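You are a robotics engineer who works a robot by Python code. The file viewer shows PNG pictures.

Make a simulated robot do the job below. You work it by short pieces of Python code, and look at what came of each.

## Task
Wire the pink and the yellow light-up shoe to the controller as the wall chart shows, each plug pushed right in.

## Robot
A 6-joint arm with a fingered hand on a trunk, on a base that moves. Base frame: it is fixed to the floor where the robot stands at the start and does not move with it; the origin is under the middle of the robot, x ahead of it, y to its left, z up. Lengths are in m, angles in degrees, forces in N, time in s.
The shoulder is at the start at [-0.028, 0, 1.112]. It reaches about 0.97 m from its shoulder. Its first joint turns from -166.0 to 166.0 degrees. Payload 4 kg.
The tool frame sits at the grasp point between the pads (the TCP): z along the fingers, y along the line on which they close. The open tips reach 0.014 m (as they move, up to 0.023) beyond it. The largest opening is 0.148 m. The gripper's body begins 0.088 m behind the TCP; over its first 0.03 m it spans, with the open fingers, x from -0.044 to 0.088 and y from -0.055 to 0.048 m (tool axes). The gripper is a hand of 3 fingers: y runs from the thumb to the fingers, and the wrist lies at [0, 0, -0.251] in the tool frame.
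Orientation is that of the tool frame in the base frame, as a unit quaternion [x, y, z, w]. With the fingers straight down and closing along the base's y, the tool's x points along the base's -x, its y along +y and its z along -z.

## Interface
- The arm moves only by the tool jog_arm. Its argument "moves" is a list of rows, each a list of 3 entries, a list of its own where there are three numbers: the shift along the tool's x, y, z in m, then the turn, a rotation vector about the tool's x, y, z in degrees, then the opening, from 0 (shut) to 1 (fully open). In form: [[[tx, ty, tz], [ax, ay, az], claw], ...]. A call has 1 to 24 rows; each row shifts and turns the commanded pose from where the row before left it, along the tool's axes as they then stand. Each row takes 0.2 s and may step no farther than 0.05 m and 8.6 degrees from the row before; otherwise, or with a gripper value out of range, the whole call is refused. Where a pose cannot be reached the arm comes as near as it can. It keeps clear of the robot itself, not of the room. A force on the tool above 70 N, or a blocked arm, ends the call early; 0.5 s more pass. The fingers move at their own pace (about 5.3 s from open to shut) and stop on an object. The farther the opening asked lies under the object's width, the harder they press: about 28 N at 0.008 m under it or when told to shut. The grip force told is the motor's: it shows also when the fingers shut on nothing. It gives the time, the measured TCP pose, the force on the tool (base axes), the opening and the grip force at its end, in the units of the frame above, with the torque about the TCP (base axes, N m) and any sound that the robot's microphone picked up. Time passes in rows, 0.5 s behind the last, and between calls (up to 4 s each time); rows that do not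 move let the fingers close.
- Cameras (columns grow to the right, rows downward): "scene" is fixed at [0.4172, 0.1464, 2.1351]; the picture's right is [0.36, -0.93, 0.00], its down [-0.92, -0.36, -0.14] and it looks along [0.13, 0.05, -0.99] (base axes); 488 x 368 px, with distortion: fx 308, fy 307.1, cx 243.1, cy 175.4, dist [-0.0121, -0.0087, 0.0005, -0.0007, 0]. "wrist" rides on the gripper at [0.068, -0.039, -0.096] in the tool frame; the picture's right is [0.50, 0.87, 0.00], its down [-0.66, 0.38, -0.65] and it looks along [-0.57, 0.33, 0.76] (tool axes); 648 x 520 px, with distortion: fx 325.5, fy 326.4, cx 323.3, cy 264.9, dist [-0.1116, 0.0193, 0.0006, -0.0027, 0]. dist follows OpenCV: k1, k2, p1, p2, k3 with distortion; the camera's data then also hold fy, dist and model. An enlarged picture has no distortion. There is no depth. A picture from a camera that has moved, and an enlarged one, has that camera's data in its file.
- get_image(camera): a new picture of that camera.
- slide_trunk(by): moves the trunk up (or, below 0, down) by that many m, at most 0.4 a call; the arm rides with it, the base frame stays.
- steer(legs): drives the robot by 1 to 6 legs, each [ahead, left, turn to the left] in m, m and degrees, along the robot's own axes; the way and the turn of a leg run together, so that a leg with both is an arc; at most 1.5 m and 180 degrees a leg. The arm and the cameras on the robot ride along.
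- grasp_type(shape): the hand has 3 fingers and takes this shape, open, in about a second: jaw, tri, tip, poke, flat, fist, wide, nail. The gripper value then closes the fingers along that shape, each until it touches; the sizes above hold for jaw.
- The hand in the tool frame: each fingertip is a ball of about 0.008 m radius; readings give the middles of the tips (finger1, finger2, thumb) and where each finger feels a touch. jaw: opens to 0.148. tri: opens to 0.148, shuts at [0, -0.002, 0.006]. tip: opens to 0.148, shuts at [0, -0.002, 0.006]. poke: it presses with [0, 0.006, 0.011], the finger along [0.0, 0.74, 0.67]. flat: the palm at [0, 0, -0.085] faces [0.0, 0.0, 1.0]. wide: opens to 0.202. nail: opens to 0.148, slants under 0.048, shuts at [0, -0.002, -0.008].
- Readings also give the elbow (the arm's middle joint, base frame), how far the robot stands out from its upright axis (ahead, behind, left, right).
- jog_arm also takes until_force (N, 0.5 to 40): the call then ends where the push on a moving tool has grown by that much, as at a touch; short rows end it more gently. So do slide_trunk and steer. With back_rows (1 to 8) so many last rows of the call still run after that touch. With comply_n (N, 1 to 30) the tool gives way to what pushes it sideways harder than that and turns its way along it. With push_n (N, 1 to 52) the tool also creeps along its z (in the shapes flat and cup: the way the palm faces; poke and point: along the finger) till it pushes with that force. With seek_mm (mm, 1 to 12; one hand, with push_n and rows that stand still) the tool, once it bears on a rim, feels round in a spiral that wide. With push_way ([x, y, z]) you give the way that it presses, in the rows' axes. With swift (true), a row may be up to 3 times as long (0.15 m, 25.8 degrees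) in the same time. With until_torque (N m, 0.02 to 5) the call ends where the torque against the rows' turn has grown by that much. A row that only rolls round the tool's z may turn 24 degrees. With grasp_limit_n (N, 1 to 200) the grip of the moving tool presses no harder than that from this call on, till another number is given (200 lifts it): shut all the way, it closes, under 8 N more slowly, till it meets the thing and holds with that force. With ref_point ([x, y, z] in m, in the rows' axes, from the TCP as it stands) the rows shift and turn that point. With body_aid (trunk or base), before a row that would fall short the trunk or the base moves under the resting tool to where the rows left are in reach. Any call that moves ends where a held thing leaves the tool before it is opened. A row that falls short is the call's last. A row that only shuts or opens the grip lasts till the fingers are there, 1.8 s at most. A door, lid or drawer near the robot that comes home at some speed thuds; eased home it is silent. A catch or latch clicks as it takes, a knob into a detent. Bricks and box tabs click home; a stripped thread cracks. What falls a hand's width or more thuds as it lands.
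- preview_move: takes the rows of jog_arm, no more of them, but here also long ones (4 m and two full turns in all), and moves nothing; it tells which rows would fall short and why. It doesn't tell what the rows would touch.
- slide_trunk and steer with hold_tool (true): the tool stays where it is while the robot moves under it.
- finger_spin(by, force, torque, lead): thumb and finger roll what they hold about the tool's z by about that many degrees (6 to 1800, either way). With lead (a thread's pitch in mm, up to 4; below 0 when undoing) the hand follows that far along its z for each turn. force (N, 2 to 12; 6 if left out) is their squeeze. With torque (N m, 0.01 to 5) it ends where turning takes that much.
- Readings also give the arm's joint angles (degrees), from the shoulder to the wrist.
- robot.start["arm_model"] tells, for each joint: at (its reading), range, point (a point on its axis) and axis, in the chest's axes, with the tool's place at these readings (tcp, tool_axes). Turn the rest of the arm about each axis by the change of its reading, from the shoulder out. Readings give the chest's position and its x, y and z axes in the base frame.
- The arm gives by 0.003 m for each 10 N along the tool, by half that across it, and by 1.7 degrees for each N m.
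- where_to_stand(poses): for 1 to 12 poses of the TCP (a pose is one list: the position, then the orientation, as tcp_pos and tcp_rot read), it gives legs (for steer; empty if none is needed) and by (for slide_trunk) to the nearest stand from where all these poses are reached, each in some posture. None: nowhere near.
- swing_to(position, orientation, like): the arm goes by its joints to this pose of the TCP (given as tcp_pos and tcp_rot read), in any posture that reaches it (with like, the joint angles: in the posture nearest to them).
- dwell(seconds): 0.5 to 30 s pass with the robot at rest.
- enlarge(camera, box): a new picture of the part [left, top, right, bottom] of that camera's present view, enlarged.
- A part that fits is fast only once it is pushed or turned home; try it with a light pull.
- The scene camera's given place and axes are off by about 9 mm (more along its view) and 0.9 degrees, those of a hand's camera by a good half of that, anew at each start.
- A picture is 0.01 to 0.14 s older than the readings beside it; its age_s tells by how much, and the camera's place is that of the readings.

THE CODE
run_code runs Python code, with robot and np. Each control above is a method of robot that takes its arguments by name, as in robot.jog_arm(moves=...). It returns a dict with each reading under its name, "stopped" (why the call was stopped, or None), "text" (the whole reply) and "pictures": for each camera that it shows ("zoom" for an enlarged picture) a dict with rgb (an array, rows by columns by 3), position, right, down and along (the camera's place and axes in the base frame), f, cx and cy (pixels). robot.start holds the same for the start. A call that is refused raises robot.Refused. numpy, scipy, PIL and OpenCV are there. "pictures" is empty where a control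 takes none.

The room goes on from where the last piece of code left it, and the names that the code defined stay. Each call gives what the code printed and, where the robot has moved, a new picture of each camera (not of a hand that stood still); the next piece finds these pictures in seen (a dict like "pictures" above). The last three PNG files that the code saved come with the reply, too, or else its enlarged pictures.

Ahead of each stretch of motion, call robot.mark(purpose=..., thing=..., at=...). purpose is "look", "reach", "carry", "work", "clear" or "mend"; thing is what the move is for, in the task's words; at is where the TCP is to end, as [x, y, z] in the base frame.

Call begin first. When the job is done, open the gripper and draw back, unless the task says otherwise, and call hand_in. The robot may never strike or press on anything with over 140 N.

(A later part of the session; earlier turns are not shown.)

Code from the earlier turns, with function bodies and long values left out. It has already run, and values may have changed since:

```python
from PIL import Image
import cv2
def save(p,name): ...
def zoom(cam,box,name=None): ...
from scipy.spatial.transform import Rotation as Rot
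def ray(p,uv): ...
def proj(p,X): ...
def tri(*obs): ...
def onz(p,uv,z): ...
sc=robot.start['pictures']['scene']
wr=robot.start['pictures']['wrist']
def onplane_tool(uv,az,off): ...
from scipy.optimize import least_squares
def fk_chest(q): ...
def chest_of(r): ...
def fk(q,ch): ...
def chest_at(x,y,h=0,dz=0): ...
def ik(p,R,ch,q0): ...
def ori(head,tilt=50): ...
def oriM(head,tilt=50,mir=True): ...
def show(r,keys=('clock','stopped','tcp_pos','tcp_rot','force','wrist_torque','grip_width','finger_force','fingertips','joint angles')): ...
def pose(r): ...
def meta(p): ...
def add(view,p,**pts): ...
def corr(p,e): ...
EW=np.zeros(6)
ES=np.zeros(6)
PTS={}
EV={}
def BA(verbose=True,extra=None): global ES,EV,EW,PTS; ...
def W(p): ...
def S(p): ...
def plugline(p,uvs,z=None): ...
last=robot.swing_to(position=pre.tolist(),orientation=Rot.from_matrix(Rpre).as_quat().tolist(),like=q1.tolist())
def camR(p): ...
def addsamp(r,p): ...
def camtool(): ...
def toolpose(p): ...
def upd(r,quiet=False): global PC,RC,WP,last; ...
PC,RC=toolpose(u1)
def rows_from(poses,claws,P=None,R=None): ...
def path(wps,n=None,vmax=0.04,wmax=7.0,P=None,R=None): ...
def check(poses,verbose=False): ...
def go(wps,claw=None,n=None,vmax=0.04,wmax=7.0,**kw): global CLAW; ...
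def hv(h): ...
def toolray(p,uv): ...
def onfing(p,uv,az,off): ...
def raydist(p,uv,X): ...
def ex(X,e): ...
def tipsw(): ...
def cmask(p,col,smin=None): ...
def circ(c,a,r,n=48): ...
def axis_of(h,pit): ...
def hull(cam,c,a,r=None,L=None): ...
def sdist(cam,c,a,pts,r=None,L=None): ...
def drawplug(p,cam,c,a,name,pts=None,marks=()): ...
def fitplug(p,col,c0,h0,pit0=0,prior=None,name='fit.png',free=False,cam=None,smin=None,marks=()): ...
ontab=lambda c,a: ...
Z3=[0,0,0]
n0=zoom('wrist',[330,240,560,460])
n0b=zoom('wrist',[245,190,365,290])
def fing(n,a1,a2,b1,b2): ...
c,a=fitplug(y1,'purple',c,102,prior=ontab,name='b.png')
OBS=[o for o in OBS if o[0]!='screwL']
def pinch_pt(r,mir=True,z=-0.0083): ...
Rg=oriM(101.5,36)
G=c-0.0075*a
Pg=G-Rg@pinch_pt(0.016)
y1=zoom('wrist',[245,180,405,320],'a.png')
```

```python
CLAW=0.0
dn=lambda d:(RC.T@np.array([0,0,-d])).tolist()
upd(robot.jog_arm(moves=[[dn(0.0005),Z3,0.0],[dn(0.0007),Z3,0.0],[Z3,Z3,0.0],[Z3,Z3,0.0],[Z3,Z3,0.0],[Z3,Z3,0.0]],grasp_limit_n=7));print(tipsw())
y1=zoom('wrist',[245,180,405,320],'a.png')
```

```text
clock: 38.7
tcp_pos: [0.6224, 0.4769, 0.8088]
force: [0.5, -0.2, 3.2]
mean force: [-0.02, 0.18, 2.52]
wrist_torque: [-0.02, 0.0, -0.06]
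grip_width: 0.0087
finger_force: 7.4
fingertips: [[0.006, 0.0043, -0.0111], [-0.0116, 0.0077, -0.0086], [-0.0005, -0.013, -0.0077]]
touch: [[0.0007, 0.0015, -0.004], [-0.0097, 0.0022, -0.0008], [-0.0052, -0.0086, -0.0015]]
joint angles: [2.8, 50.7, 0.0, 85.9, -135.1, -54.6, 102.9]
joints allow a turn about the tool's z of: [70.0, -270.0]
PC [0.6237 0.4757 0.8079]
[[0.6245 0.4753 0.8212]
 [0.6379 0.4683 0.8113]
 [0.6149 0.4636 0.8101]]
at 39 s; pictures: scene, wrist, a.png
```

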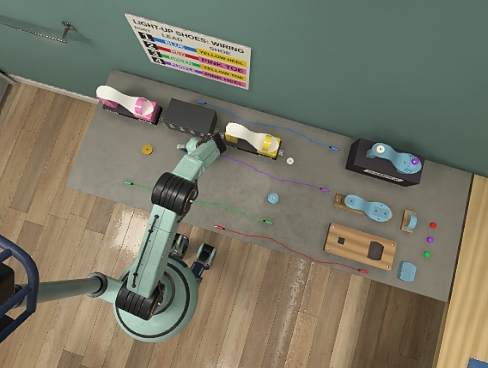

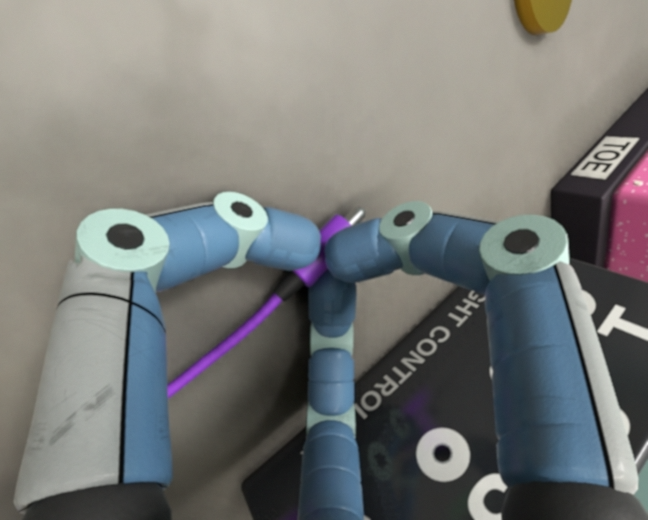

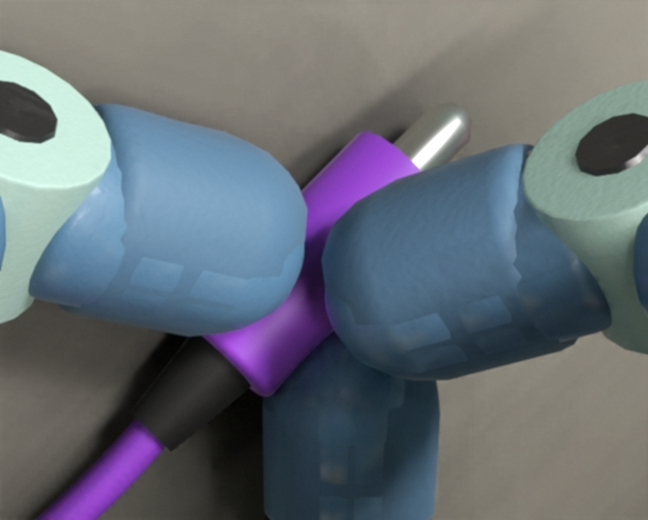

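```python
robot.mark(purpose='carry',thing='purple lead, left plug to port 4',at=[0.66,0.419,0.862])
go([(PC+[-0.003,0,0.03],RC)],vmax=0.008)
print(tipsw())
y1=zoom('wrist',[245,180,405,320],'a.png')
y2=zoom('scene',[158,118,239,179],'b.png')
```

```text
rows 6 ik err 0.0 max dq 1.1 min [   3.   47.    0.   86. -136.  -56.  103.] max [   3.   50.    0.   88. -135.  -55.  104.]
clock: 40.2
tcp_pos: [0.6199, 0.4772, 0.8384]
force: [-0.3, -0.7, 0.7]
wrist_torque: [0.0, 0.03, -0.07]
grip_width: 0.0086
finger_force: 4.8
fingertips: [[0.0069, 0.0049, -0.0092], [-0.0116, 0.0077, -0.0086], [-0.0005, -0.013, -0.0077]]
touch: [[0.0027, 0.0008, -0.0017], [-0.0097, 0.0013, -0.0016], [-0.0039, -0.0079, -0.0026]]
joint angles: [2.8, 46.9, 0.0, 87.9, -136.0, -55.9, 104.6]
joints allow a turn about the tool's z of: [60.0, -270.0]
PC [0.6208 0.4774 0.8383]
err [0.0001 0.0017 0.0004] [-0.0161  0.0657  0.0521]
[[0.6213 0.479  0.8507]
 [0.635  0.47   0.8417]
 [0.612  0.4653 0.8405]]
at 41 s; pictures: scene, wrist, a.png, b.png
```

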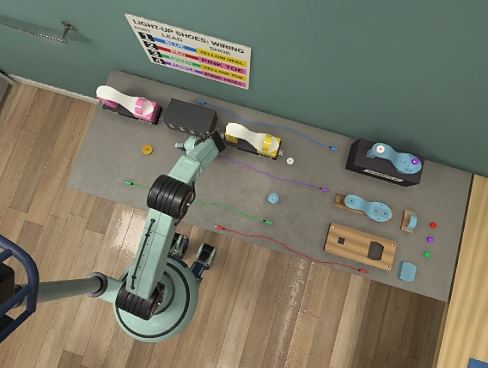

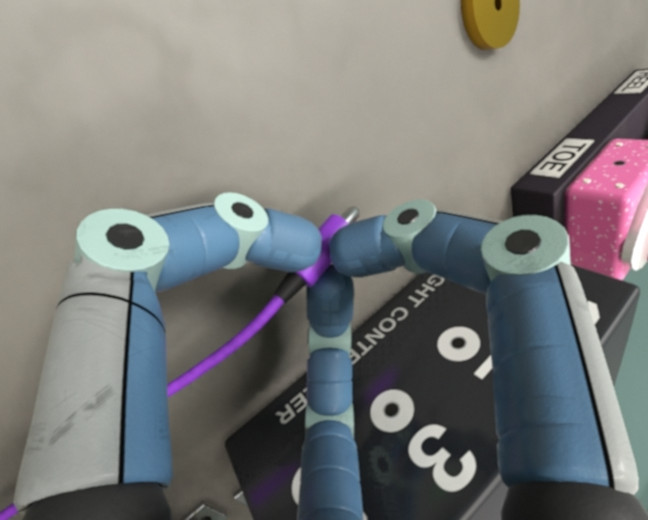

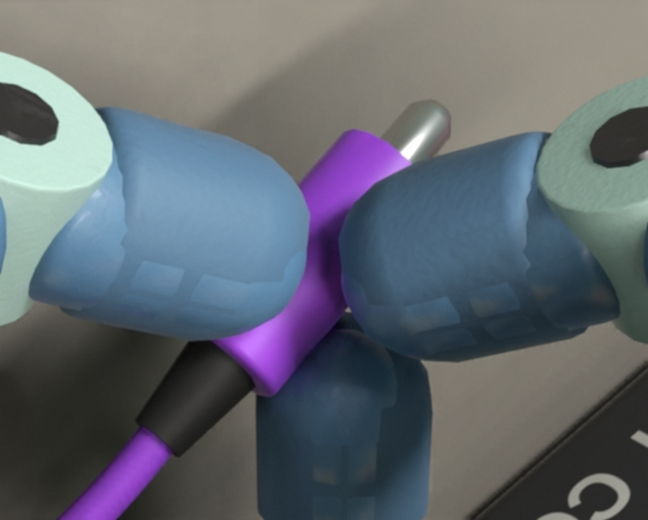

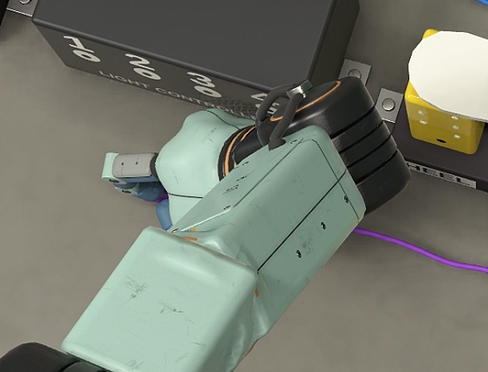

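```python
RB,LB=0.006,0.0257
def inhand(p,col,pin=None,boot=None,pit0=-10,mir=True,name='fit.png',smin=None):
    cam=W(p);P,R=toolpose(p)
    top=R@(np.array([0.866,0.5,0]) if mir else np.array([0,-1.,0]));zz=R[:,2];left=np.cross(top,zz)
    f=np.cross(left,[0,0,1]);f/=np.linalg.norm(f);h0=np.degrees(np.arctan2(f[1],f[0]))
    def pr(c,a):
        o=[((c-P)@left)/0.002,(a@left)/0.15]
        if pin is not None: o+=list((proj(cam,c+a*(LB/2+0.0068))-pin)/1.5)
        if boot is not None: o+=list((proj(cam,c-a*(LB/2+0.0099))-boot)/2.0)
        return o
    c,a=fitplug(p,col,P-0.002*top+0.002*zz,h0,pit0,prior=pr,name=name,smin=smin)
    print('in hand: top %.4f left %.4f z %.4f | rel tilt %.1f yaw %.1f'%((c-P)@top,(c-P)@left,(c-P)@zz,np.degrees(np.arctan2(a@zz,a@top)),np.degrees(np.arcsin(a@left))))
    return R.T@(c-P),R.T@a
ct,at=inhand(y1,'purple');ct,at=inhand(y1,'purple',(423,128),(157,440))
fing('held',(408,216),(521,242),(241,209),(125,236))
```

```text
plug c [0.6202 0.474  0.8356] head 103.8 pitch -5.9 [] med|d| 0.42 n 234
in hand: top -0.0041 left 0.0013 z 0.0003 | rel tilt 41.9 yaw 2.4
plug c [0.6197 0.4736 0.8364] head 102.1 pitch -8.1 [] med|d| 0.53 n 234
in hand: top -0.0039 left 0.0018 z -0.0006 | rel tilt 44.0 yaw 0.8
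held f1 tip [ 0.0085 -0.0092] dist [ 0.0301 -0.0138] mid [ 0.051  -0.0409] L 0.0221 L2 0.0342 slant 78
held th tip [ 0.013  -0.0077] dist [ 0.0364 -0.0157] mid [ 0.0562 -0.0432] L 0.0247 L2 0.0339 slant 71
at 41 s; pictures: fit.png
```

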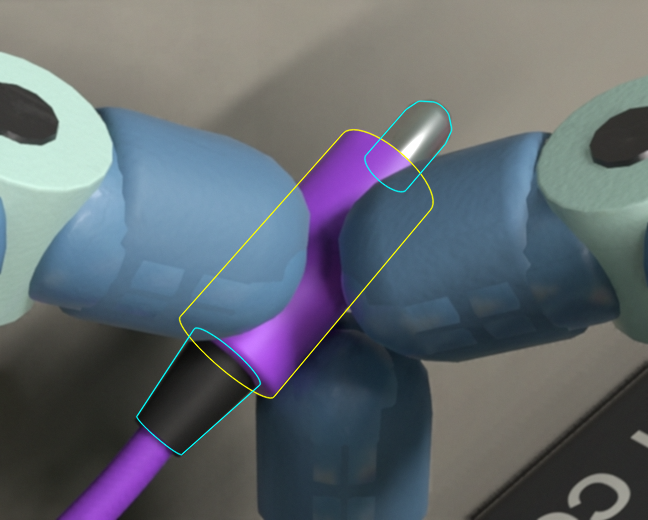

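```python
PIN=LB/2+0.0068
d=PTS['port4']-PTS['port1'];HC=np.degrees(np.arctan2(d[0],-d[1]));print(HC)
H=PTS['port4'].copy();nrm=hv(HC)
Ri=oriM(HC-1.5,66)
pin_t=ct+at*PIN
Pi=H-0.012*nrm-Ri@pin_t;print(Pi,Ri@at)
robot.mark(purpose='carry',thing='purple lead, left plug to port 4',at=Pi.tolist())
go([([0.625,0.44,0.85],oriM(40,55)),(Pi,Ri)],vmax=0.012,wmax=6.5)
y1=zoom('wrist',[255,150,425,300],'a.png')
y2=zoom('scene',[158,110,239,171],'b.png')
ct2,at2=inhand(y1,'purple',pit0=20)
print(proj(W(y1),H))
```

```text
3.9433387490975425
[0.6736 0.417  0.8513] [0.9258 0.0528 0.3742]
rows 18 ik err 0.0 max dq 10.6 min [  -7.   40.    0.   89. -135.  -66.   59.] max [  9.  46.   0. 129.   5. -45. 104.]
clock: 44.9
tcp_pos: [0.6741, 0.4173, 0.8498]
force: [0.7, 0.2, 0.1]
wrist_torque: [0.01, 0.02, 0.03]
grip_width: 0.0084
finger_force: 5.5
fingertips: [[0.0087, 0.004, -0.0092], [-0.0108, 0.0085, -0.0078], [-0.0005, -0.013, -0.0077]]
touch: [[0.003, 0.0014, -0.001], [-0.0091, 0.0024, -0.0018], [-0.0032, -0.0078, -0.0025]]
joint angles: [-6.8, 46.4, 0.0, 125.4, 4.8, -66.0, 58.8]
joints allow a turn about the tool's z of: [110.0, -230.0]
PC [0.6735 0.4155 0.8507]
err [-0.0001 -0.0015 -0.0006] [-0.1141  0.0605  0.3518]
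plug c [0.6714 0.4176 0.848 ] head 7.6 pitch 20.4 [] med|d| 0.44 n 231
in hand: top -0.0033 left 0.0022 z -0.0008 | rel tilt 45.5 yaw 4.4
[392.9488 144.3655]
at 45 s; pictures: scene, wrist, a.png, b.png, fit.png
```

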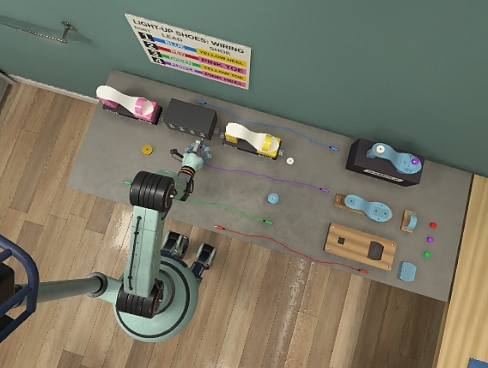

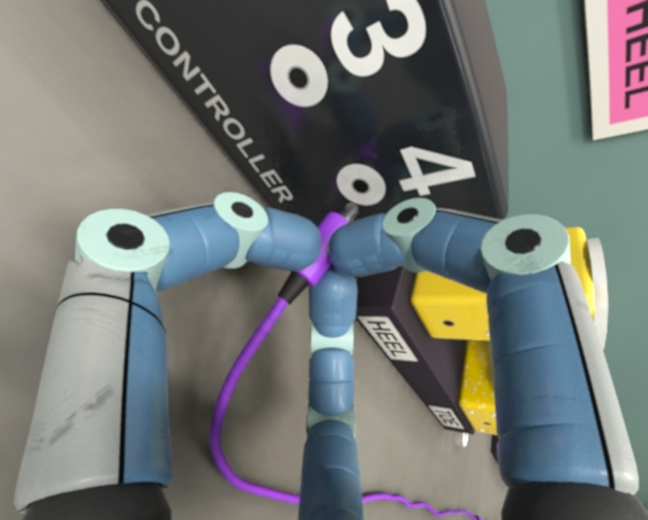

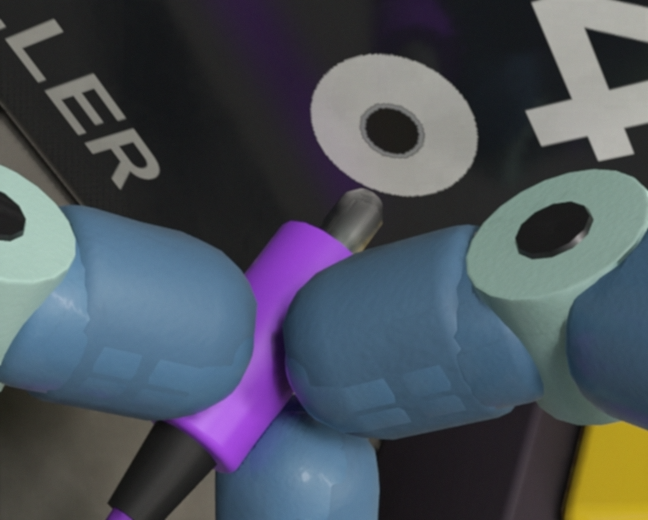

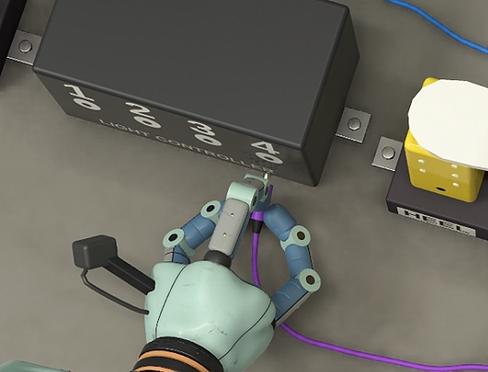

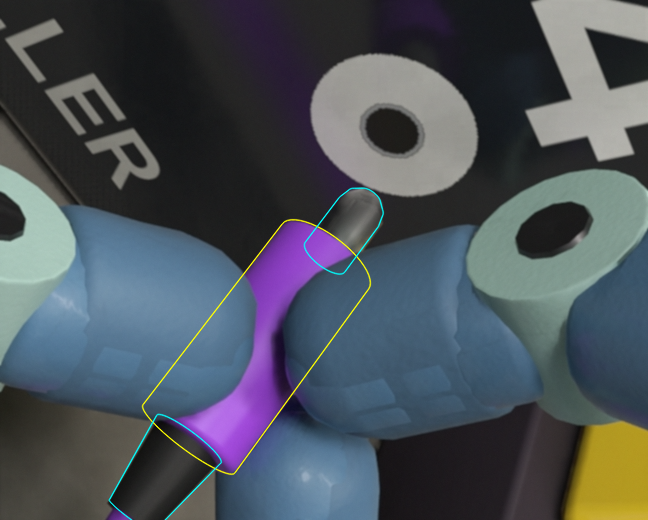

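```python
def blob(p,uv,rad,dark=True):
    g=cv2.cvtColor(np.ascontiguousarray(p['rgb']),cv2.COLOR_RGB2HSV)[...,2].astype(float);g=cv2.GaussianBlur(g,(0,0),1.0)
    u,v=int(round(uv[0])),int(round(uv[1]));yy,xx=np.mgrid[:g.shape[0],:g.shape[1]];win=(xx-u)**2+(yy-v)**2<rad**2
    lo,hi=np.percentile(g[win],3),np.percentile(g[win],80);m=((g<lo+0.3*(hi-lo))&win).astype(np.uint8)
    n,lab,st,cen=cv2.connectedComponentsWithStats(m)
    i=min([i for i in range(1,n) if st[i,4]>0.01*rad*rad],key=lambda i:np.hypot(*(cen[i]-uv)));return cen[i],st[i,4]
def zoomat(X,half=54,name=None,cam='wrist'):
    ref=W(WP) if cam=='wrist' else S(sc);wd,ht=(648,520) if cam=='wrist' else (488,368)
    uv=proj(ref,X);hh=half*ht/wd
    u=np.clip(uv[0],half,wd-half);v=np.clip(uv[1],hh,ht-hh)
    return zoom(cam,[int(u-half),int(v-hh),int(u+half),int(v+hh)],name)
def seehole(view,k):
    p=zoomat(PTS[k]);uv=proj(W(p),PTS[k]);px=p['f']/np.linalg.norm(PTS[k]-p['position'])
    cen,ar=blob(p,uv,px*0.0075);print(k,'pred',uv.round(1),'seen',cen.round(1),'dia mm %.1f'%(2*np.sqrt(ar/np.pi)/px*1000));add(view,p,**{k:cen});return p,cen
for k in ['port3','port4','yheel']: p,cen=seehole('w6',k)
import inspect
VS=0.0008
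src='''
def BA(verbose=True,extra=None):
    global EW,ES,PTS,EV
    names=[n for n in dict.fromkeys(o[0] for o in OBS) if len({o[1] for o in OBS if o[0]==n})>=2]
    views=[v for v in dict.fromkeys(o[1] for o in OBS) if v!='S']
    obs=[o for o in OBS if o[0] in names]
    X0=[PTS[n] if n in PTS else tri(*[(corr(o[2],ES if o[1]=='S' else EW),o[3]) for o in obs if o[0]==n])[0] for n in names]
    nv=len(views)
    O=np.array([o[2]['position'] for o in obs]);C=np.array([camR(o[2]) for o in obs])
    D=np.array([C[i].T@ray(corr(o[2],np.zeros(6)),o[3])[1] for i,o in enumerate(obs)])
    ni=np.array([names.index(o[0]) for o in obs]);vi=np.array([-1 if o[1]=='S' else views.index(o[1]) for o in obs])
    sg=np.array([max(0.9/o[2]['f'],0.0007) for o in obs])
    def f(x,raw=False):
        ev=x[12:12+6*nv].reshape(-1,6);X=x[12+6*nv:].reshape(-1,3)
        E=np.vstack([ev+x[:6],x[6:12]])[vi]
        c=np.einsum('nji,nj->ni',C,X[ni]-O)-E[:,:3]
        c=Rot.from_rotvec(-E[:,3:]).apply(c);c/=np.linalg.norm(c,axis=1)[:,None]
        r=(c-D)/sg[:,None]
        if raw: return r
        return np.concatenate([r.ravel(),x[:3]/0.003,x[3:6]/0.006,x[6:9]/0.008,x[9:12]/0.012,(ev/np.array([.0008]*3+[.0015]*3)).ravel(),[(x[2]-0.0035)/0.001]])
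    s=least_squares(f,np.r_[EW,ES,np.ravel([EV.get(v,np.zeros(6)) for v in views]),np.ravel(X0)],loss='soft_l1',f_scale=2.0,x_scale=0.001)
    x=s.x;EW=x[:6];ES=x[6:12];EV=dict(zip(views,x[12:12+6*nv].reshape(-1,6)));PTS=dict(zip(names,x[12+6*nv:].reshape(-1,3)))
    r=np.linalg.norm(f(x,True),axis=1)
    print('EW',EW,'last view',EV[views[-1]],'rms %.2f'%np.sqrt((r**2).mean()),'worst',[(obs[i][0],obs[i][1],round(float(r[i]),1)) for i in np.argsort(-r)[:3]])
    if verbose:
        for v in views: print(v,EV[v])
        for n in ['port1','port2','port3','port4','pheel','ptoe','yheel','ytoe']: print(n,PTS[n])
'''
exec(src);BA()
ct,at=inhand(y1,'purple',pin=(359,213),pit0=20)
def truepose(view,p):
    # tool pose with this view's own reading error taken out
    return toolpose(corr(meta(p),EV[view]))
Pt,Rt=truepose('w6',y1)
pin=Pt+Rt@(ct+at*PIN);H=PTS['port4'];lf=np.cross([0,0,1],nrm)
print('hole-pin: fwd %.4f left %.4f up %.4f'%((H-pin)@nrm,(H-pin)@lf,(H-pin)[2]),Pt-PC)
print('scene pred pin',proj(S(y2),pin),'hole',proj(S(y2),H))
Image.fromarray(y2['rgb']).crop((220,130,320,240)).resize((700,770),Image.BICUBIC).save('b.png')
```

```text
port3 pred [327.  272.5] seen [316.4 238.5] dia mm 7.7
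port4 pred [324.7 269. ] seen [322.6 245.8] dia mm 6.1
yheel pred [315.1 256.3] seen [315.1 239.8] dia mm 5.3
EW [-0.0024  0.0023  0.0039 -0.0074  0.0016 -0.006 ] last view [-0.      0.0003  0.0002 -0.0002 -0.0001  0.0002] rms 0.49 worst [('screwP', 'w1', 1.6), ('ptoe', 'S', 1.5), ('screwR', 'w0', 1.4)]
w0 [ 0.0002  0.      0.0002 -0.0002  0.001  -0.0014]
w1 [-0.0002  0.0002 -0.0003 -0.0002 -0.0004  0.0006]
w2 [ 0.0006 -0.0009  0.0004  0.0002  0.0002  0.0001]
w3 [-0.0003 -0.0002 -0.0005  0.0003 -0.0002 -0.0002]
w4 [-0.0003  0.0007  0.0002 -0.0005 -0.0003  0.0003]
w5 [-0.0001 -0.      0.0003  0.     -0.0001  0.0001]
w6 [-0.      0.0003  0.0002 -0.0002 -0.0001  0.0002]
port1 [0.6929 0.5586 0.856 ]
port2 [0.6963 0.5133 0.8557]
port3 [0.6991 0.4672 0.8561]
port4 [0.702  0.421  0.8562]
pheel [0.6872 0.8552 0.8559]
ptoe [0.684  0.6956 0.8557]
yheel [0.7235 0.2974 0.8568]
ytoe [0.7197 0.137  0.8572]
plug c [0.6714 0.4168 0.8487] head 7.4 pitch 20.3 [] med|d| 0.46 n 231
in hand: top -0.0027 left 0.0014 z -0.0010 | rel tilt 45.5 yaw 4.3
hole-pin: fwd 0.0126 left 0.0013 up 0.0009 [-0.0001 -0.0003 -0.0002]
scene pred pin [265.8598 174.3977] hole [269.3278 157.2385]
at 45 s; pictures: fit.png, b.png
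```

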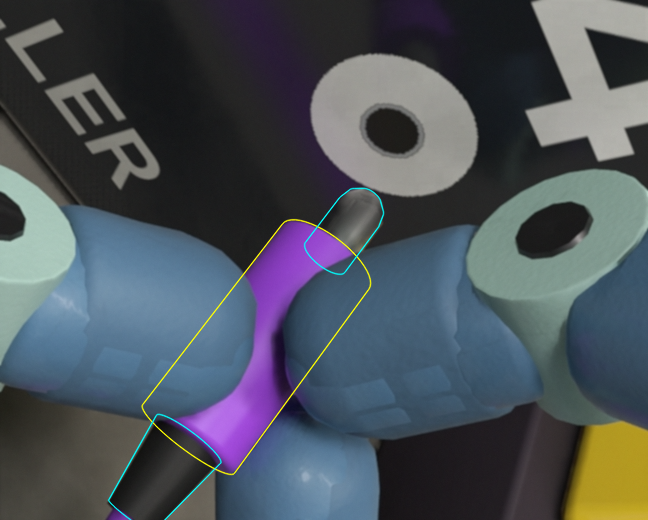

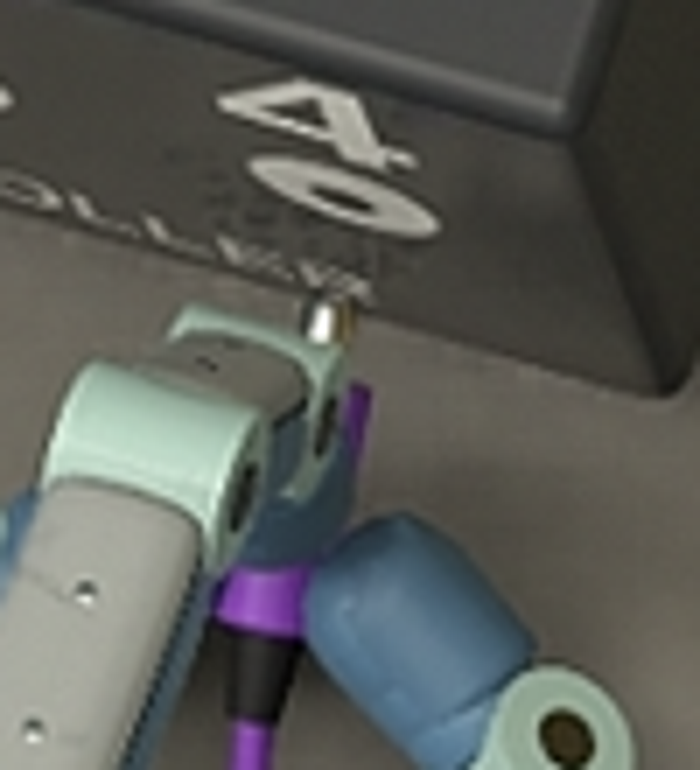

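```python
def reltri(H,pw,hw,uw,ps,hs,us):
    cw,cs=W(pw),S(ps)
    return tri((cw,np.array(uw)+proj(cw,H)-np.array(hw)),(cs,np.array(us)+proj(cs,H)-np.array(hs)))
pin2,res=reltri(H,y1,(392,130),(359,213),y2,(268.6,157.7),(266.9,175))
print(res,'hole-pin: fwd %.4f left %.4f up %.4f'%((H-pin2)@nrm,(H-pin2)@lf,(H-pin2)[2]))
off=H-(pin+pin2)/2
print(off@nrm,off@lf,off[2])
lat=off-(off@nrm)*nrm
robot.mark(purpose='work',thing='purple plug into port 4',at=(PC+off+0.007*nrm+[0,0,0.008]).tolist())
Pm=PC+off
go([(PC+lat+0.005*nrm,RC),(Pm+0.003*nrm,RC)],vmax=0.002,until_force=2.5)
print('depth of pin centre',(PC-Pm)@nrm)
y1=zoom('wrist',[255,150,425,300],'a.png')
y2=zoom('scene',[158,110,239,171]);Image.fromarray(y2['rgb']).crop((220,120,320,230)).resize((700,770),Image.BICUBIC).save('b.png')
ct2,at2=inhand(y1,'purple',pit0=20)
```

```text
[0.0002, 0.0002] hole-pin: fwd 0.0120 left 0.0022 up 0.0016
0.012312765065512548 0.001749184447086406 0.0012037615541029556
rows 10 ik err 0.0 max dq 0.4 min [ -7.  46.   0. 123.   5. -66.  59.] max [ -7.  46.   0. 126.   5. -63.  59.]
clock: 47.2
tcp_pos: [0.6845, 0.4197, 0.8519]
force: [-0.2, -0.9, -0.3]
wrist_torque: [-0.02, 0.0, -0.01]
grip_width: 0.0084
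finger_force: 5.4
fingertips: [[0.0058, 0.0027, -0.0112], [-0.0108, 0.0085, -0.0078], [-0.0005, -0.013, -0.0077]]
touch: [[0.0006, 0.0005, -0.0039], [-0.009, 0.0015, -0.0019], [-0.0036, -0.0077, -0.0015]]
joint angles: [-7.1, 46.3, 0.0, 123.5, 5.1, -64.1, 58.6]
joints allow a turn about the tool's z of: [110.0, -230.0]
stopped in row 9: the force on the tool changed by as much as was asked; the commanded pose now lies on the row's line, as far along as the tool got
PC [0.6847 0.4204 0.8523]
err [-0.0039  0.0021  0.0004] [ 0.019  -0.0994  0.0771]
depth of pin centre -0.0007947320495921519
plug c [0.6823 0.4212 0.8496] head 4.8 pitch 15.4 [] med|d| 0.29 n 222
in hand: top -0.0035 left 0.0009 z -0.0010 | rel tilt 50.6 yaw 1.9
at 47 s; pictures: scene, wrist, a.png, b.png, fit.png
```

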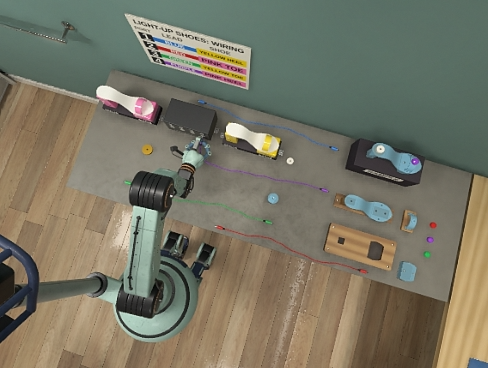

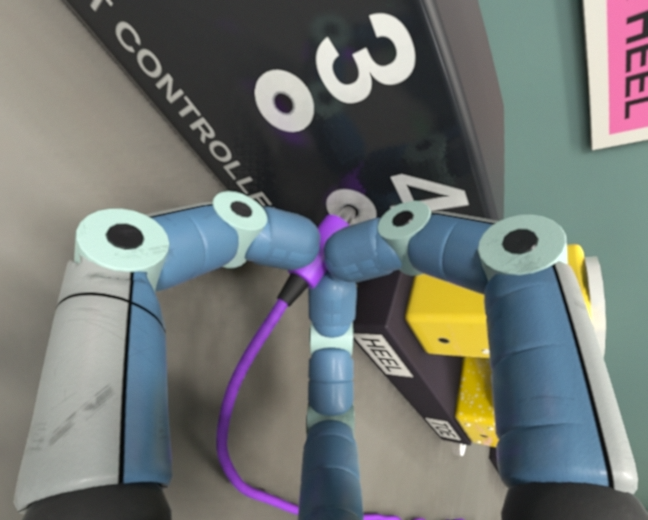

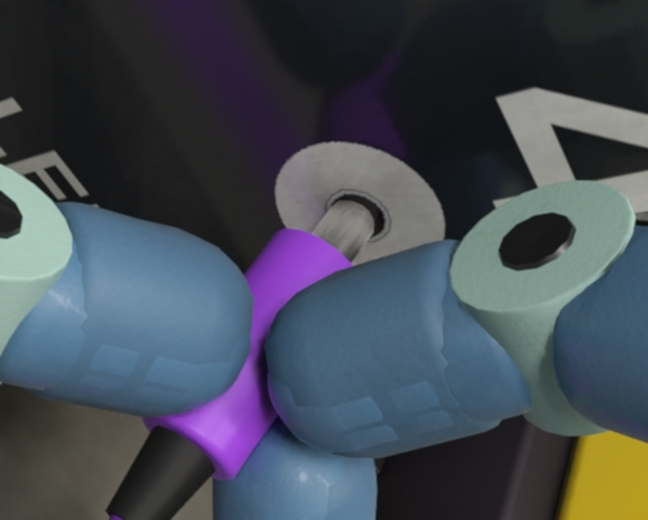

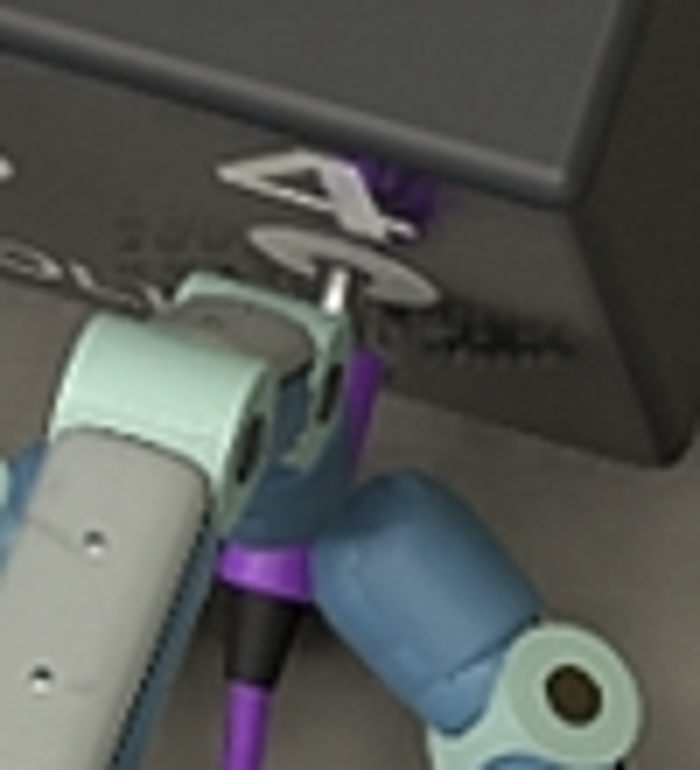

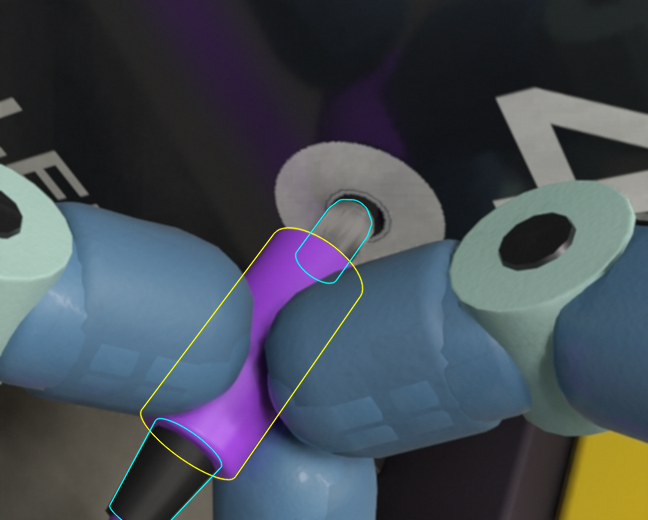

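```python
P_before=PC.copy()
up=(RC.T@np.array([0,0,0.0011])).tolist()
upd(robot.jog_arm(moves=[[up,Z3,0.0]]*6+[[Z3,Z3,0.0]]*2,push_n=3,push_way=(RC.T@nrm).tolist()))
print('moved',PC-P_before)
def view(col,H,pit0=5,mir=True):
    global y1,y2
    y1=zoom('wrist',[255,160,425,310])
    y2=zoomat(H,40,cam='scene');u,v=proj(S(y2),H);Image.fromarray(y2['rgb']).crop((int(u-55),int(v-35),int(u+45),int(v+75))).resize((700,770),Image.BICUBIC).save('b.png')
    c_,a_=inhand(y1,col,pit0=pit0,mir=mir);cw=PC+RC@c_;aw=RC@a_
    print('body front to face %.4f'%((H-cw-aw*LB/2)@nrm));return c_,a_
ct2,at2=view('purple',H)
```

```text
clock: 49.1
tcp_pos: [0.6861, 0.4208, 0.8581]
force: [-2.1, -0.8, -1.7]
mean force: [-2.22, -0.25, -1.87]
wrist_torque: [-0.01, 0.05, -0.03]
grip_width: 0.0089
finger_force: 6.4
fingertips: [[0.0042, 0.0023, -0.0118], [-0.0119, 0.0071, -0.0086], [-0.0005, -0.013, -0.0077]]
touch: [[-0.0006, -0.0008, -0.0057], [-0.0096, 0.0006, -0.0035], [-0.0044, -0.0084, -0.0037]]
joint angles: [-7.2, 45.3, 0.0, 123.8, 5.3, -63.3, 58.5]
joints allow a turn about the tool's z of: [110.0, -230.0]
PC [0.6863 0.4203 0.8586]
moved [ 0.0015 -0.0001  0.0063]
plug c [0.6972 0.4158 0.853 ] head -11.1 pitch -45.8 [] med|d| 1.12 n 148
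in hand: top -0.0007 left -0.0049 z 0.0121 | rel tilt 112.6 yaw -9.6
body front to face -0.0035
at 49 s; pictures: scene, wrist, b.png, fit.png
```

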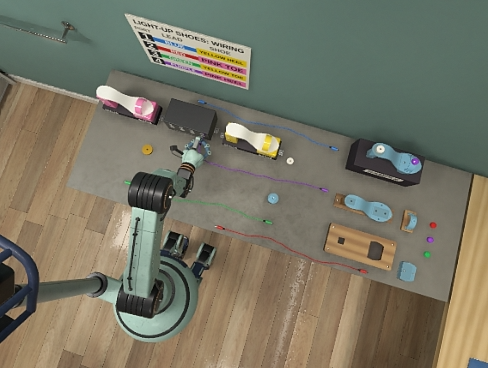

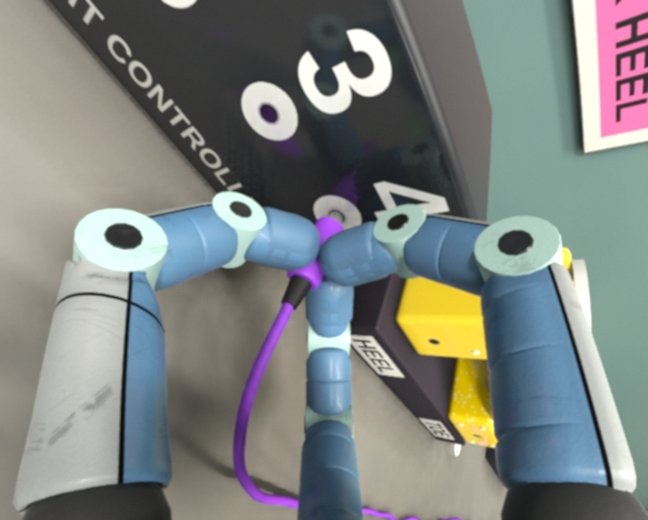

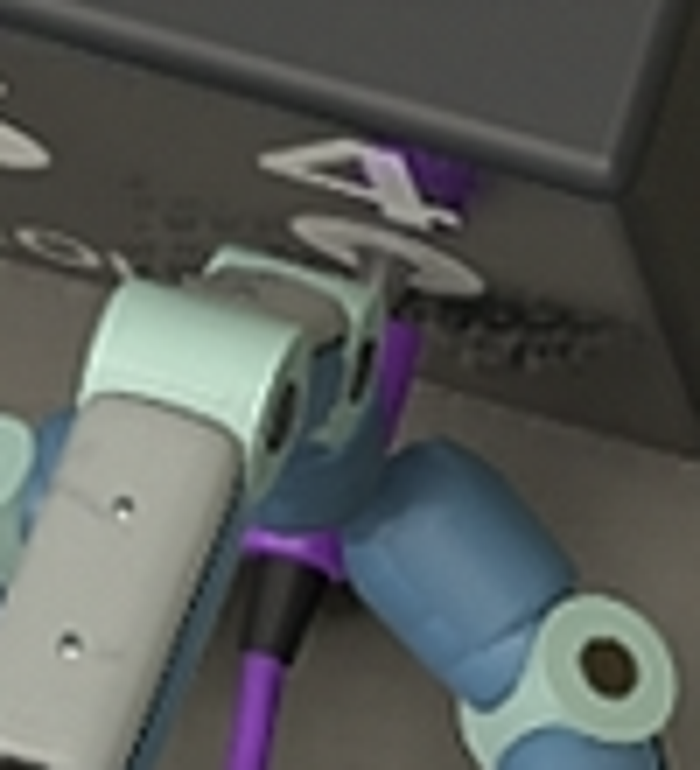

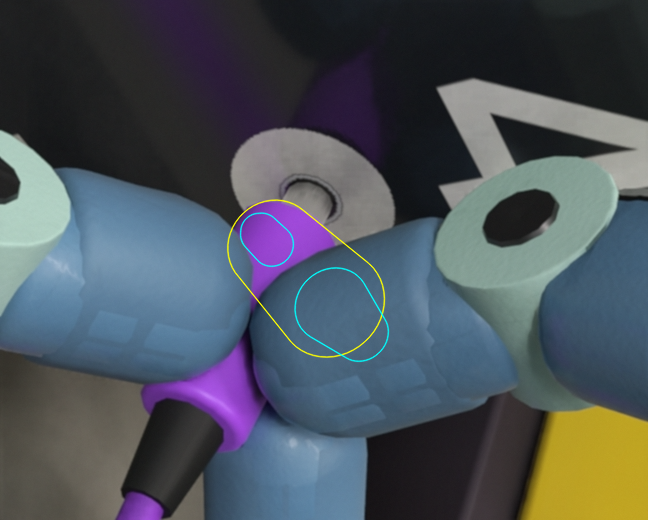

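```python
def fitplug(p,col,c0,h0,pit0=0,prior=None,name='fit.png',free=False,cam=None,smin=None,marks=(),tol=0.002):
    cam=cam or W(p);m=cmask(p,col,smin);uv=proj(cam,c0);px=p['f']/np.linalg.norm(c0-cam['position'])
    m=cv2.morphologyEx(m,cv2.MORPH_CLOSE,np.ones((3,3),np.uint8))
    k=max(3,int(px*0.0012)|1);m=cv2.morphologyEx(m,cv2.MORPH_OPEN,cv2.getStructuringElement(cv2.MORPH_ELLIPSE,(k,k)))
    cs=[c for c in cv2.findContours(m,cv2.RETR_EXTERNAL,cv2.CHAIN_APPROX_NONE)[0] if cv2.contourArea(c)>(px*0.004)**2]
    a0=axis_of(*np.radians([h0,pit0]))
    sel=[c for c in cs if sdist(cam,c0,a0,c[:,0].mean(0)[None])[0]<px*tol]
    cn=np.vstack(sel) if sel else max(cs,key=lambda c:cv2.pointPolygonTest(c,(float(uv[0]),float(uv[1])),True))
    hl=cv2.convexHull(cn)
    pts=np.array([q for q in cn[:,0] if cv2.pointPolygonTest(hl,(float(q[0]),float(q[1])),True)<1.5],float)
    w=np.sqrt(25/len(pts))
    def f(x,sc):
        c=x[:3];a=axis_of(x[3],x[4]);d=sdist(cam,c,a,pts)+0.5
        d=np.sign(d)*sc*np.sqrt(np.log1p((d/sc)**2))
        return np.r_[d*w,prior(c,a) if prior else []]
    x=np.r_[c0,np.radians([h0,pit0])]
    for sc_ in (30,5,1.5): x=least_squares(f,x,args=(sc_,),x_scale=[.001]*3+[.05]*2).x
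    c=x[:3];a=axis_of(x[3],x[4]);d=sdist(cam,c,a,pts)+0.5
    print('plug c',c,'head %.1f pitch %.1f'%tuple(np.degrees(x[3:5])),'med|d| %.2f n %d'%(np.median(abs(d)),len(pts)))
    if name: drawplug(p,cam,c,a,name,marks=marks)
    return c,a
ct2,at2=view('purple',H,0)
```

```text
plug c [0.6834 0.4208 0.8544] head 3.7 pitch 2.8 med|d| 0.38 n 207
in hand: top -0.0050 left 0.0007 z -0.0009 | rel tilt 63.2 yaw 0.9
body front to face 0.0058
at 49 s; pictures: b.png, fit.png
```

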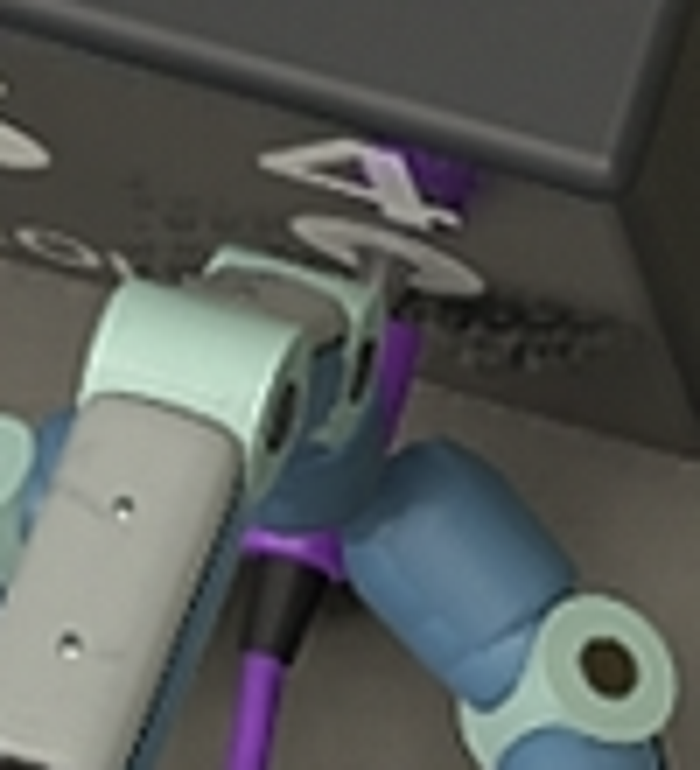

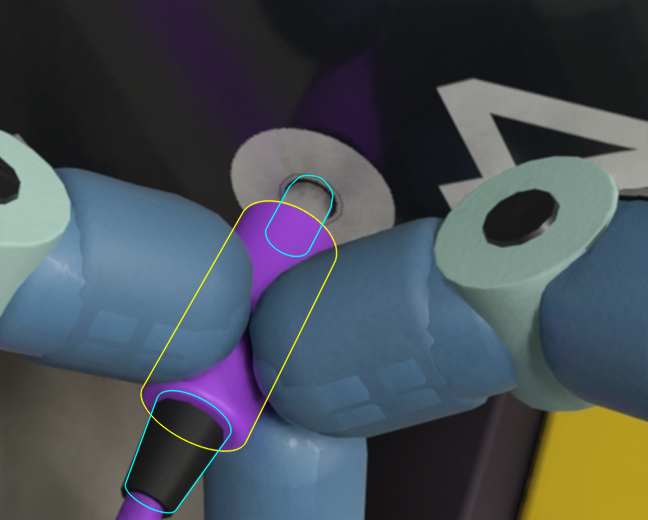

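```python
P_before=PC.copy()
up=(RC.T@np.array([0,0,0.0005])).tolist()
upd(robot.jog_arm(moves=[[up,Z3,0.0]]*2+[[Z3,Z3,0.0]]*5,push_n=10,push_way=(RC.T@nrm).tolist(),grasp_limit_n=15))
print('moved',PC-P_before)
ct2,at2=view('purple',H,0)
```

```text
clock: 51.0
tcp_pos: [0.6891, 0.4216, 0.8586]
force: [-9.4, -0.6, -2.7]
mean force: [-7.9, 0.08, -2.78]
wrist_torque: [-0.03, 0.06, -0.01]
grip_width: 0.0084
finger_force: 15.5
fingertips: [[0.0033, 0.0027, -0.0128], [-0.0131, 0.0061, -0.0076], [0.0, -0.0146, -0.0081]]
touch: [[-0.0036, -0.0005, -0.007], [-0.0109, -0.0001, -0.0017], [-0.0044, -0.0087, -0.0016]]
joint angles: [-7.2, 45.1, 0.0, 123.1, 5.2, -62.2, 58.4]
joints allow a turn about the tool's z of: [110.0, -230.0]
PC [0.6886 0.4217 0.8585]
moved [ 0.0023  0.0014 -0.0002]
plug c [0.6846 0.4224 0.8538] head 1.8 pitch 2.8 med|d| 0.37 n 207
in hand: top -0.0059 left 0.0010 z -0.0017 | rel tilt 62.9 yaw -1.1
body front to face 0.0045
at 51 s; pictures: scene, wrist, b.png, fit.png
```

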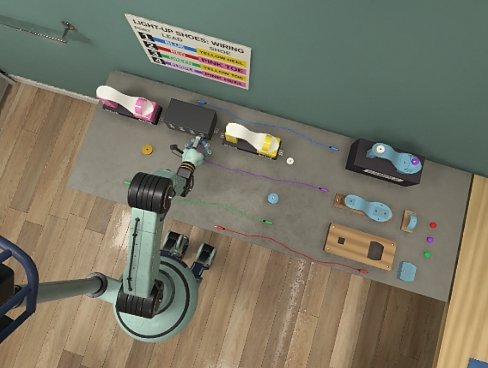

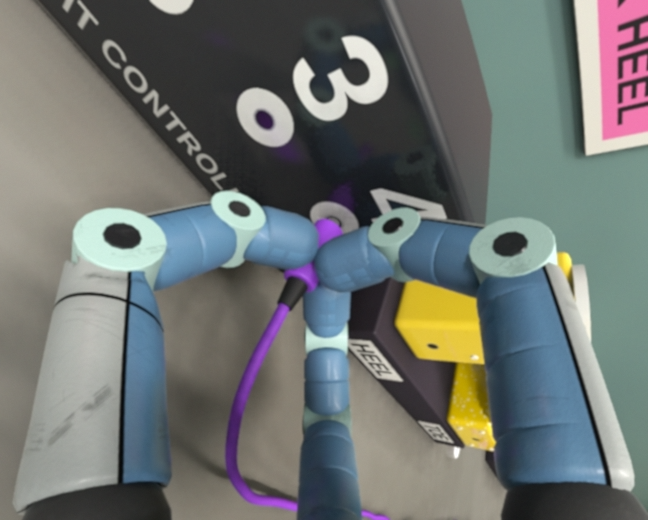

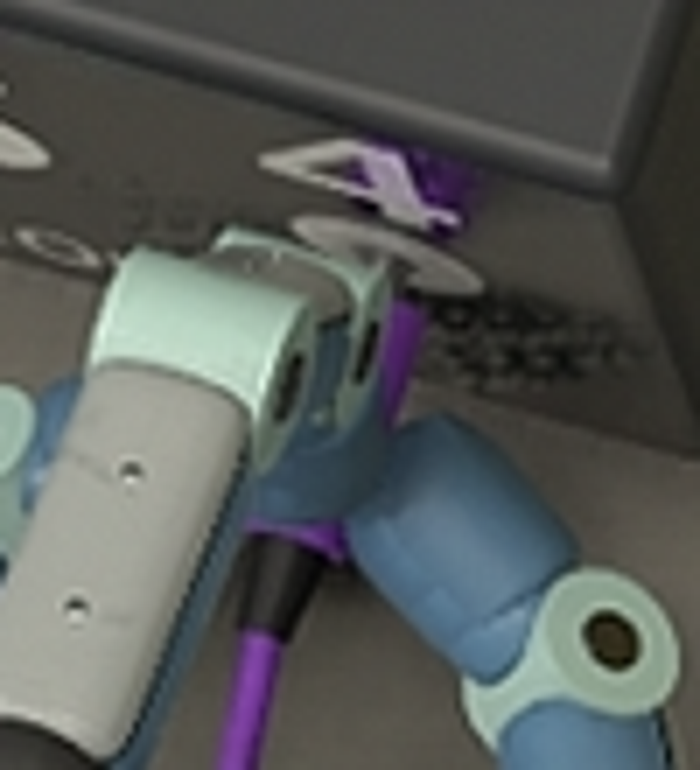

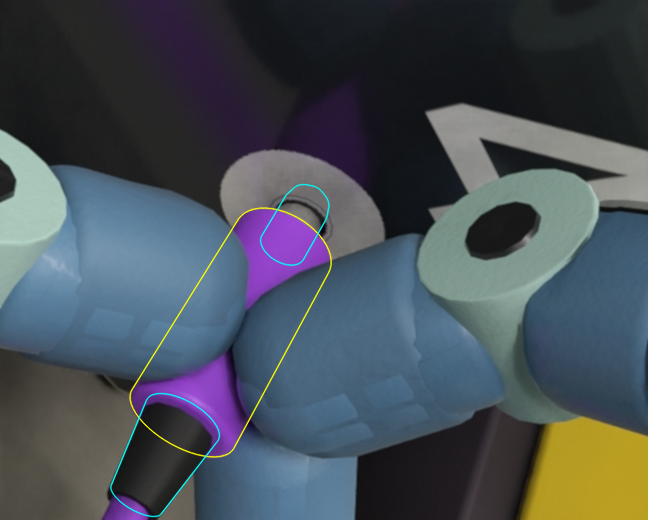

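```python
P_before=PC.copy()
piv=np.array([-0.0065,-0.0038,-0.004]);pw=PC+RC@piv
poses=[]
for k in range(1,5):
    Rk=Rot.from_rotvec(-lf*np.radians(2.5*k)).as_matrix()@RC;poses.append((pw-Rk@piv,Rk))
print(poses[-1][1][:,2])
rows=rows_from(poses,[0]*4)+[[Z3,Z3,0.0]]*6
upd(robot.jog_arm(moves=rows,push_n=15,push_way=(poses[-1][1].T@nrm).tolist(),grasp_limit_n=18))
print('moved',PC-P_before)
ct2,at2=view('purple',H,0)
```

```text
[ 0.968   0.049  -0.2463]
clock: 53.4
tcp_pos: [0.6893, 0.4213, 0.8592]
force: [-14.7, 0.2, -4.5]
mean force: [-15.32, -0.55, -3.67]
wrist_torque: [0.02, 0.12, 0.01]
grip_width: 0.0085
finger_force: 17.9
fingertips: [[0.0033, 0.0027, -0.0128], [-0.0131, 0.0061, -0.0076], [0.0, -0.0146, -0.0081]]
touch: [[-0.0026, -0.001, -0.0062], [-0.0105, -0.0001, -0.0023], [-0.0054, -0.0089, -0.0006]]
joint angles: [-7.3, 51.3, 0.0, 122.3, 4.9, -77.0, 59.3]
joints allow a turn about the tool's z of: [110.0, -230.0]
PC [0.6889 0.4215 0.8599]
moved [ 0.0003 -0.0001  0.0015]
plug c [0.6872 0.4218 0.8549] head 2.1 pitch 2.1 med|d| 0.38 n 201
in hand: top -0.0055 left 0.0009 z -0.0028 | rel tilt 73.3 yaw -0.6
body front to face 0.0043
at 54 s; pictures: scene, wrist, b.png, fit.png
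```

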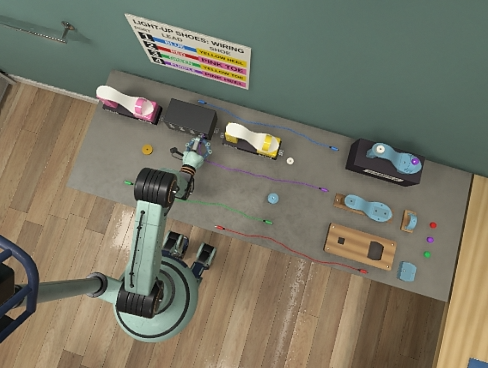

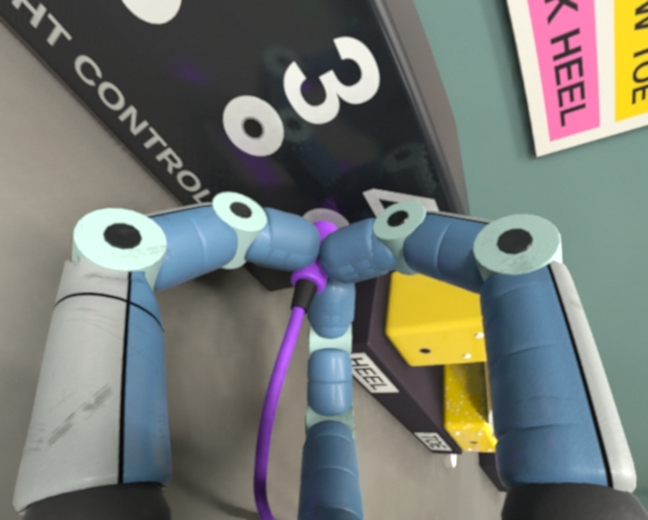

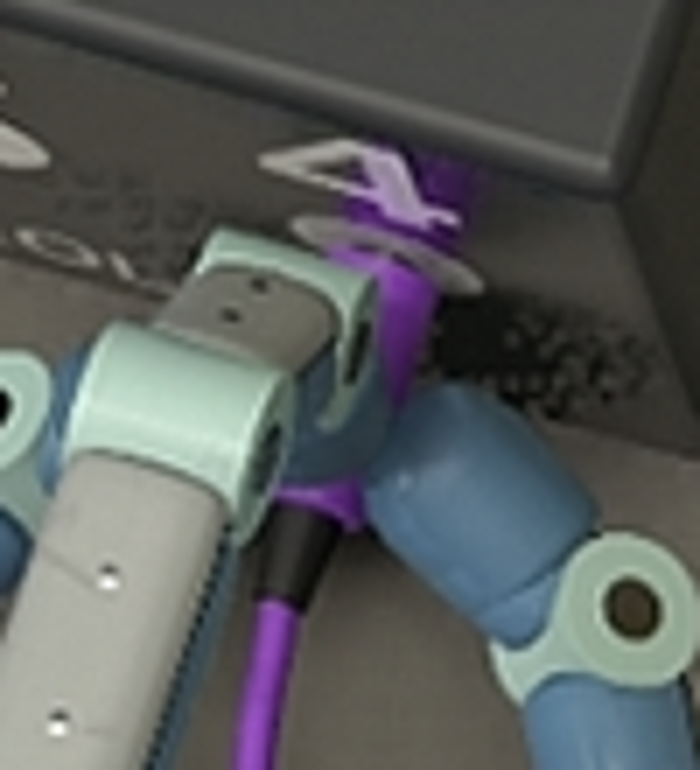

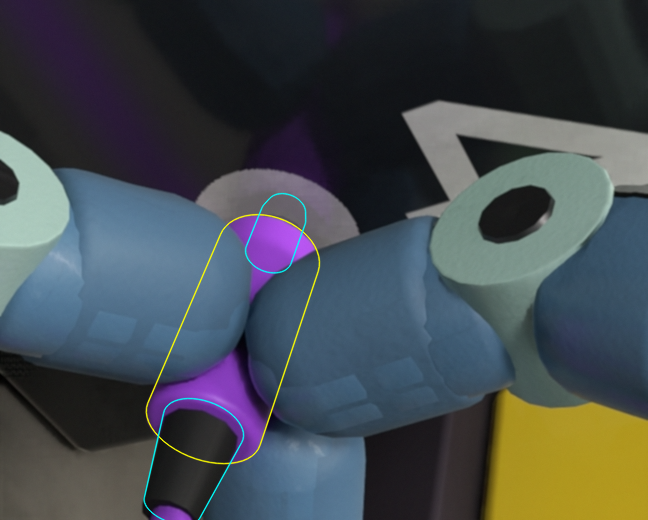

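```python
upd(robot.dwell(seconds=0.5))
ct2,at2=view('purple',H,0)
def scene_model(H,nrm,name='c.png',gap=0):
    p=zoomat(H,40,cam='scene');cam=S(p);u,v=proj(cam,H);x0,y0=int(u-55),int(v-35)
    big=np.array(Image.fromarray(p['rgb']).crop((x0,y0,x0+100,y0+110)).resize((700,770),Image.BICUBIC))
    cam=dict(cam);cam['f']*=7;cam['cx']=(cam['cx']-x0+0.5)*7-0.5;cam['cy']=(cam['cy']-y0+0.5)*7-0.5
    drawplug({'rgb':big},cam,H-nrm*(LB/2+gap),nrm,name,marks=[H])
scene_model(H,nrm)
```

```text
clock: 54.3
tcp_pos: [0.6921, 0.4214, 0.8596]
force: [-7.1, -0.2, -1.9]
mean force: [-7.73, -0.91, -2.44]
wrist_torque: [0.02, 0.06, -0.05]
grip_width: 0.0082
finger_force: 18.0
fingertips: [[0.0064, 0.0033, -0.0097], [-0.0119, 0.0084, -0.0076], [0.0008, -0.0132, -0.0081]]
touch: [[0.0006, 0.0004, -0.0033], [-0.0105, 0.0004, -0.0022], [-0.004, -0.0089, -0.0023]]
joint angles: [-7.2, 51.4, 0.0, 122.0, 5.0, -77.1, 59.3]
PC [0.6911 0.4214 0.8603]
plug c [0.6867 0.4221 0.8565] head 3.3 pitch 0.0 med|d| 0.36 n 195
in hand: top -0.0048 left 0.0009 z -0.0032 | rel tilt 75.5 yaw 0.6
body front to face 0.0024
at 54 s; pictures: scene, wrist, b.png, fit.png, c.png
```

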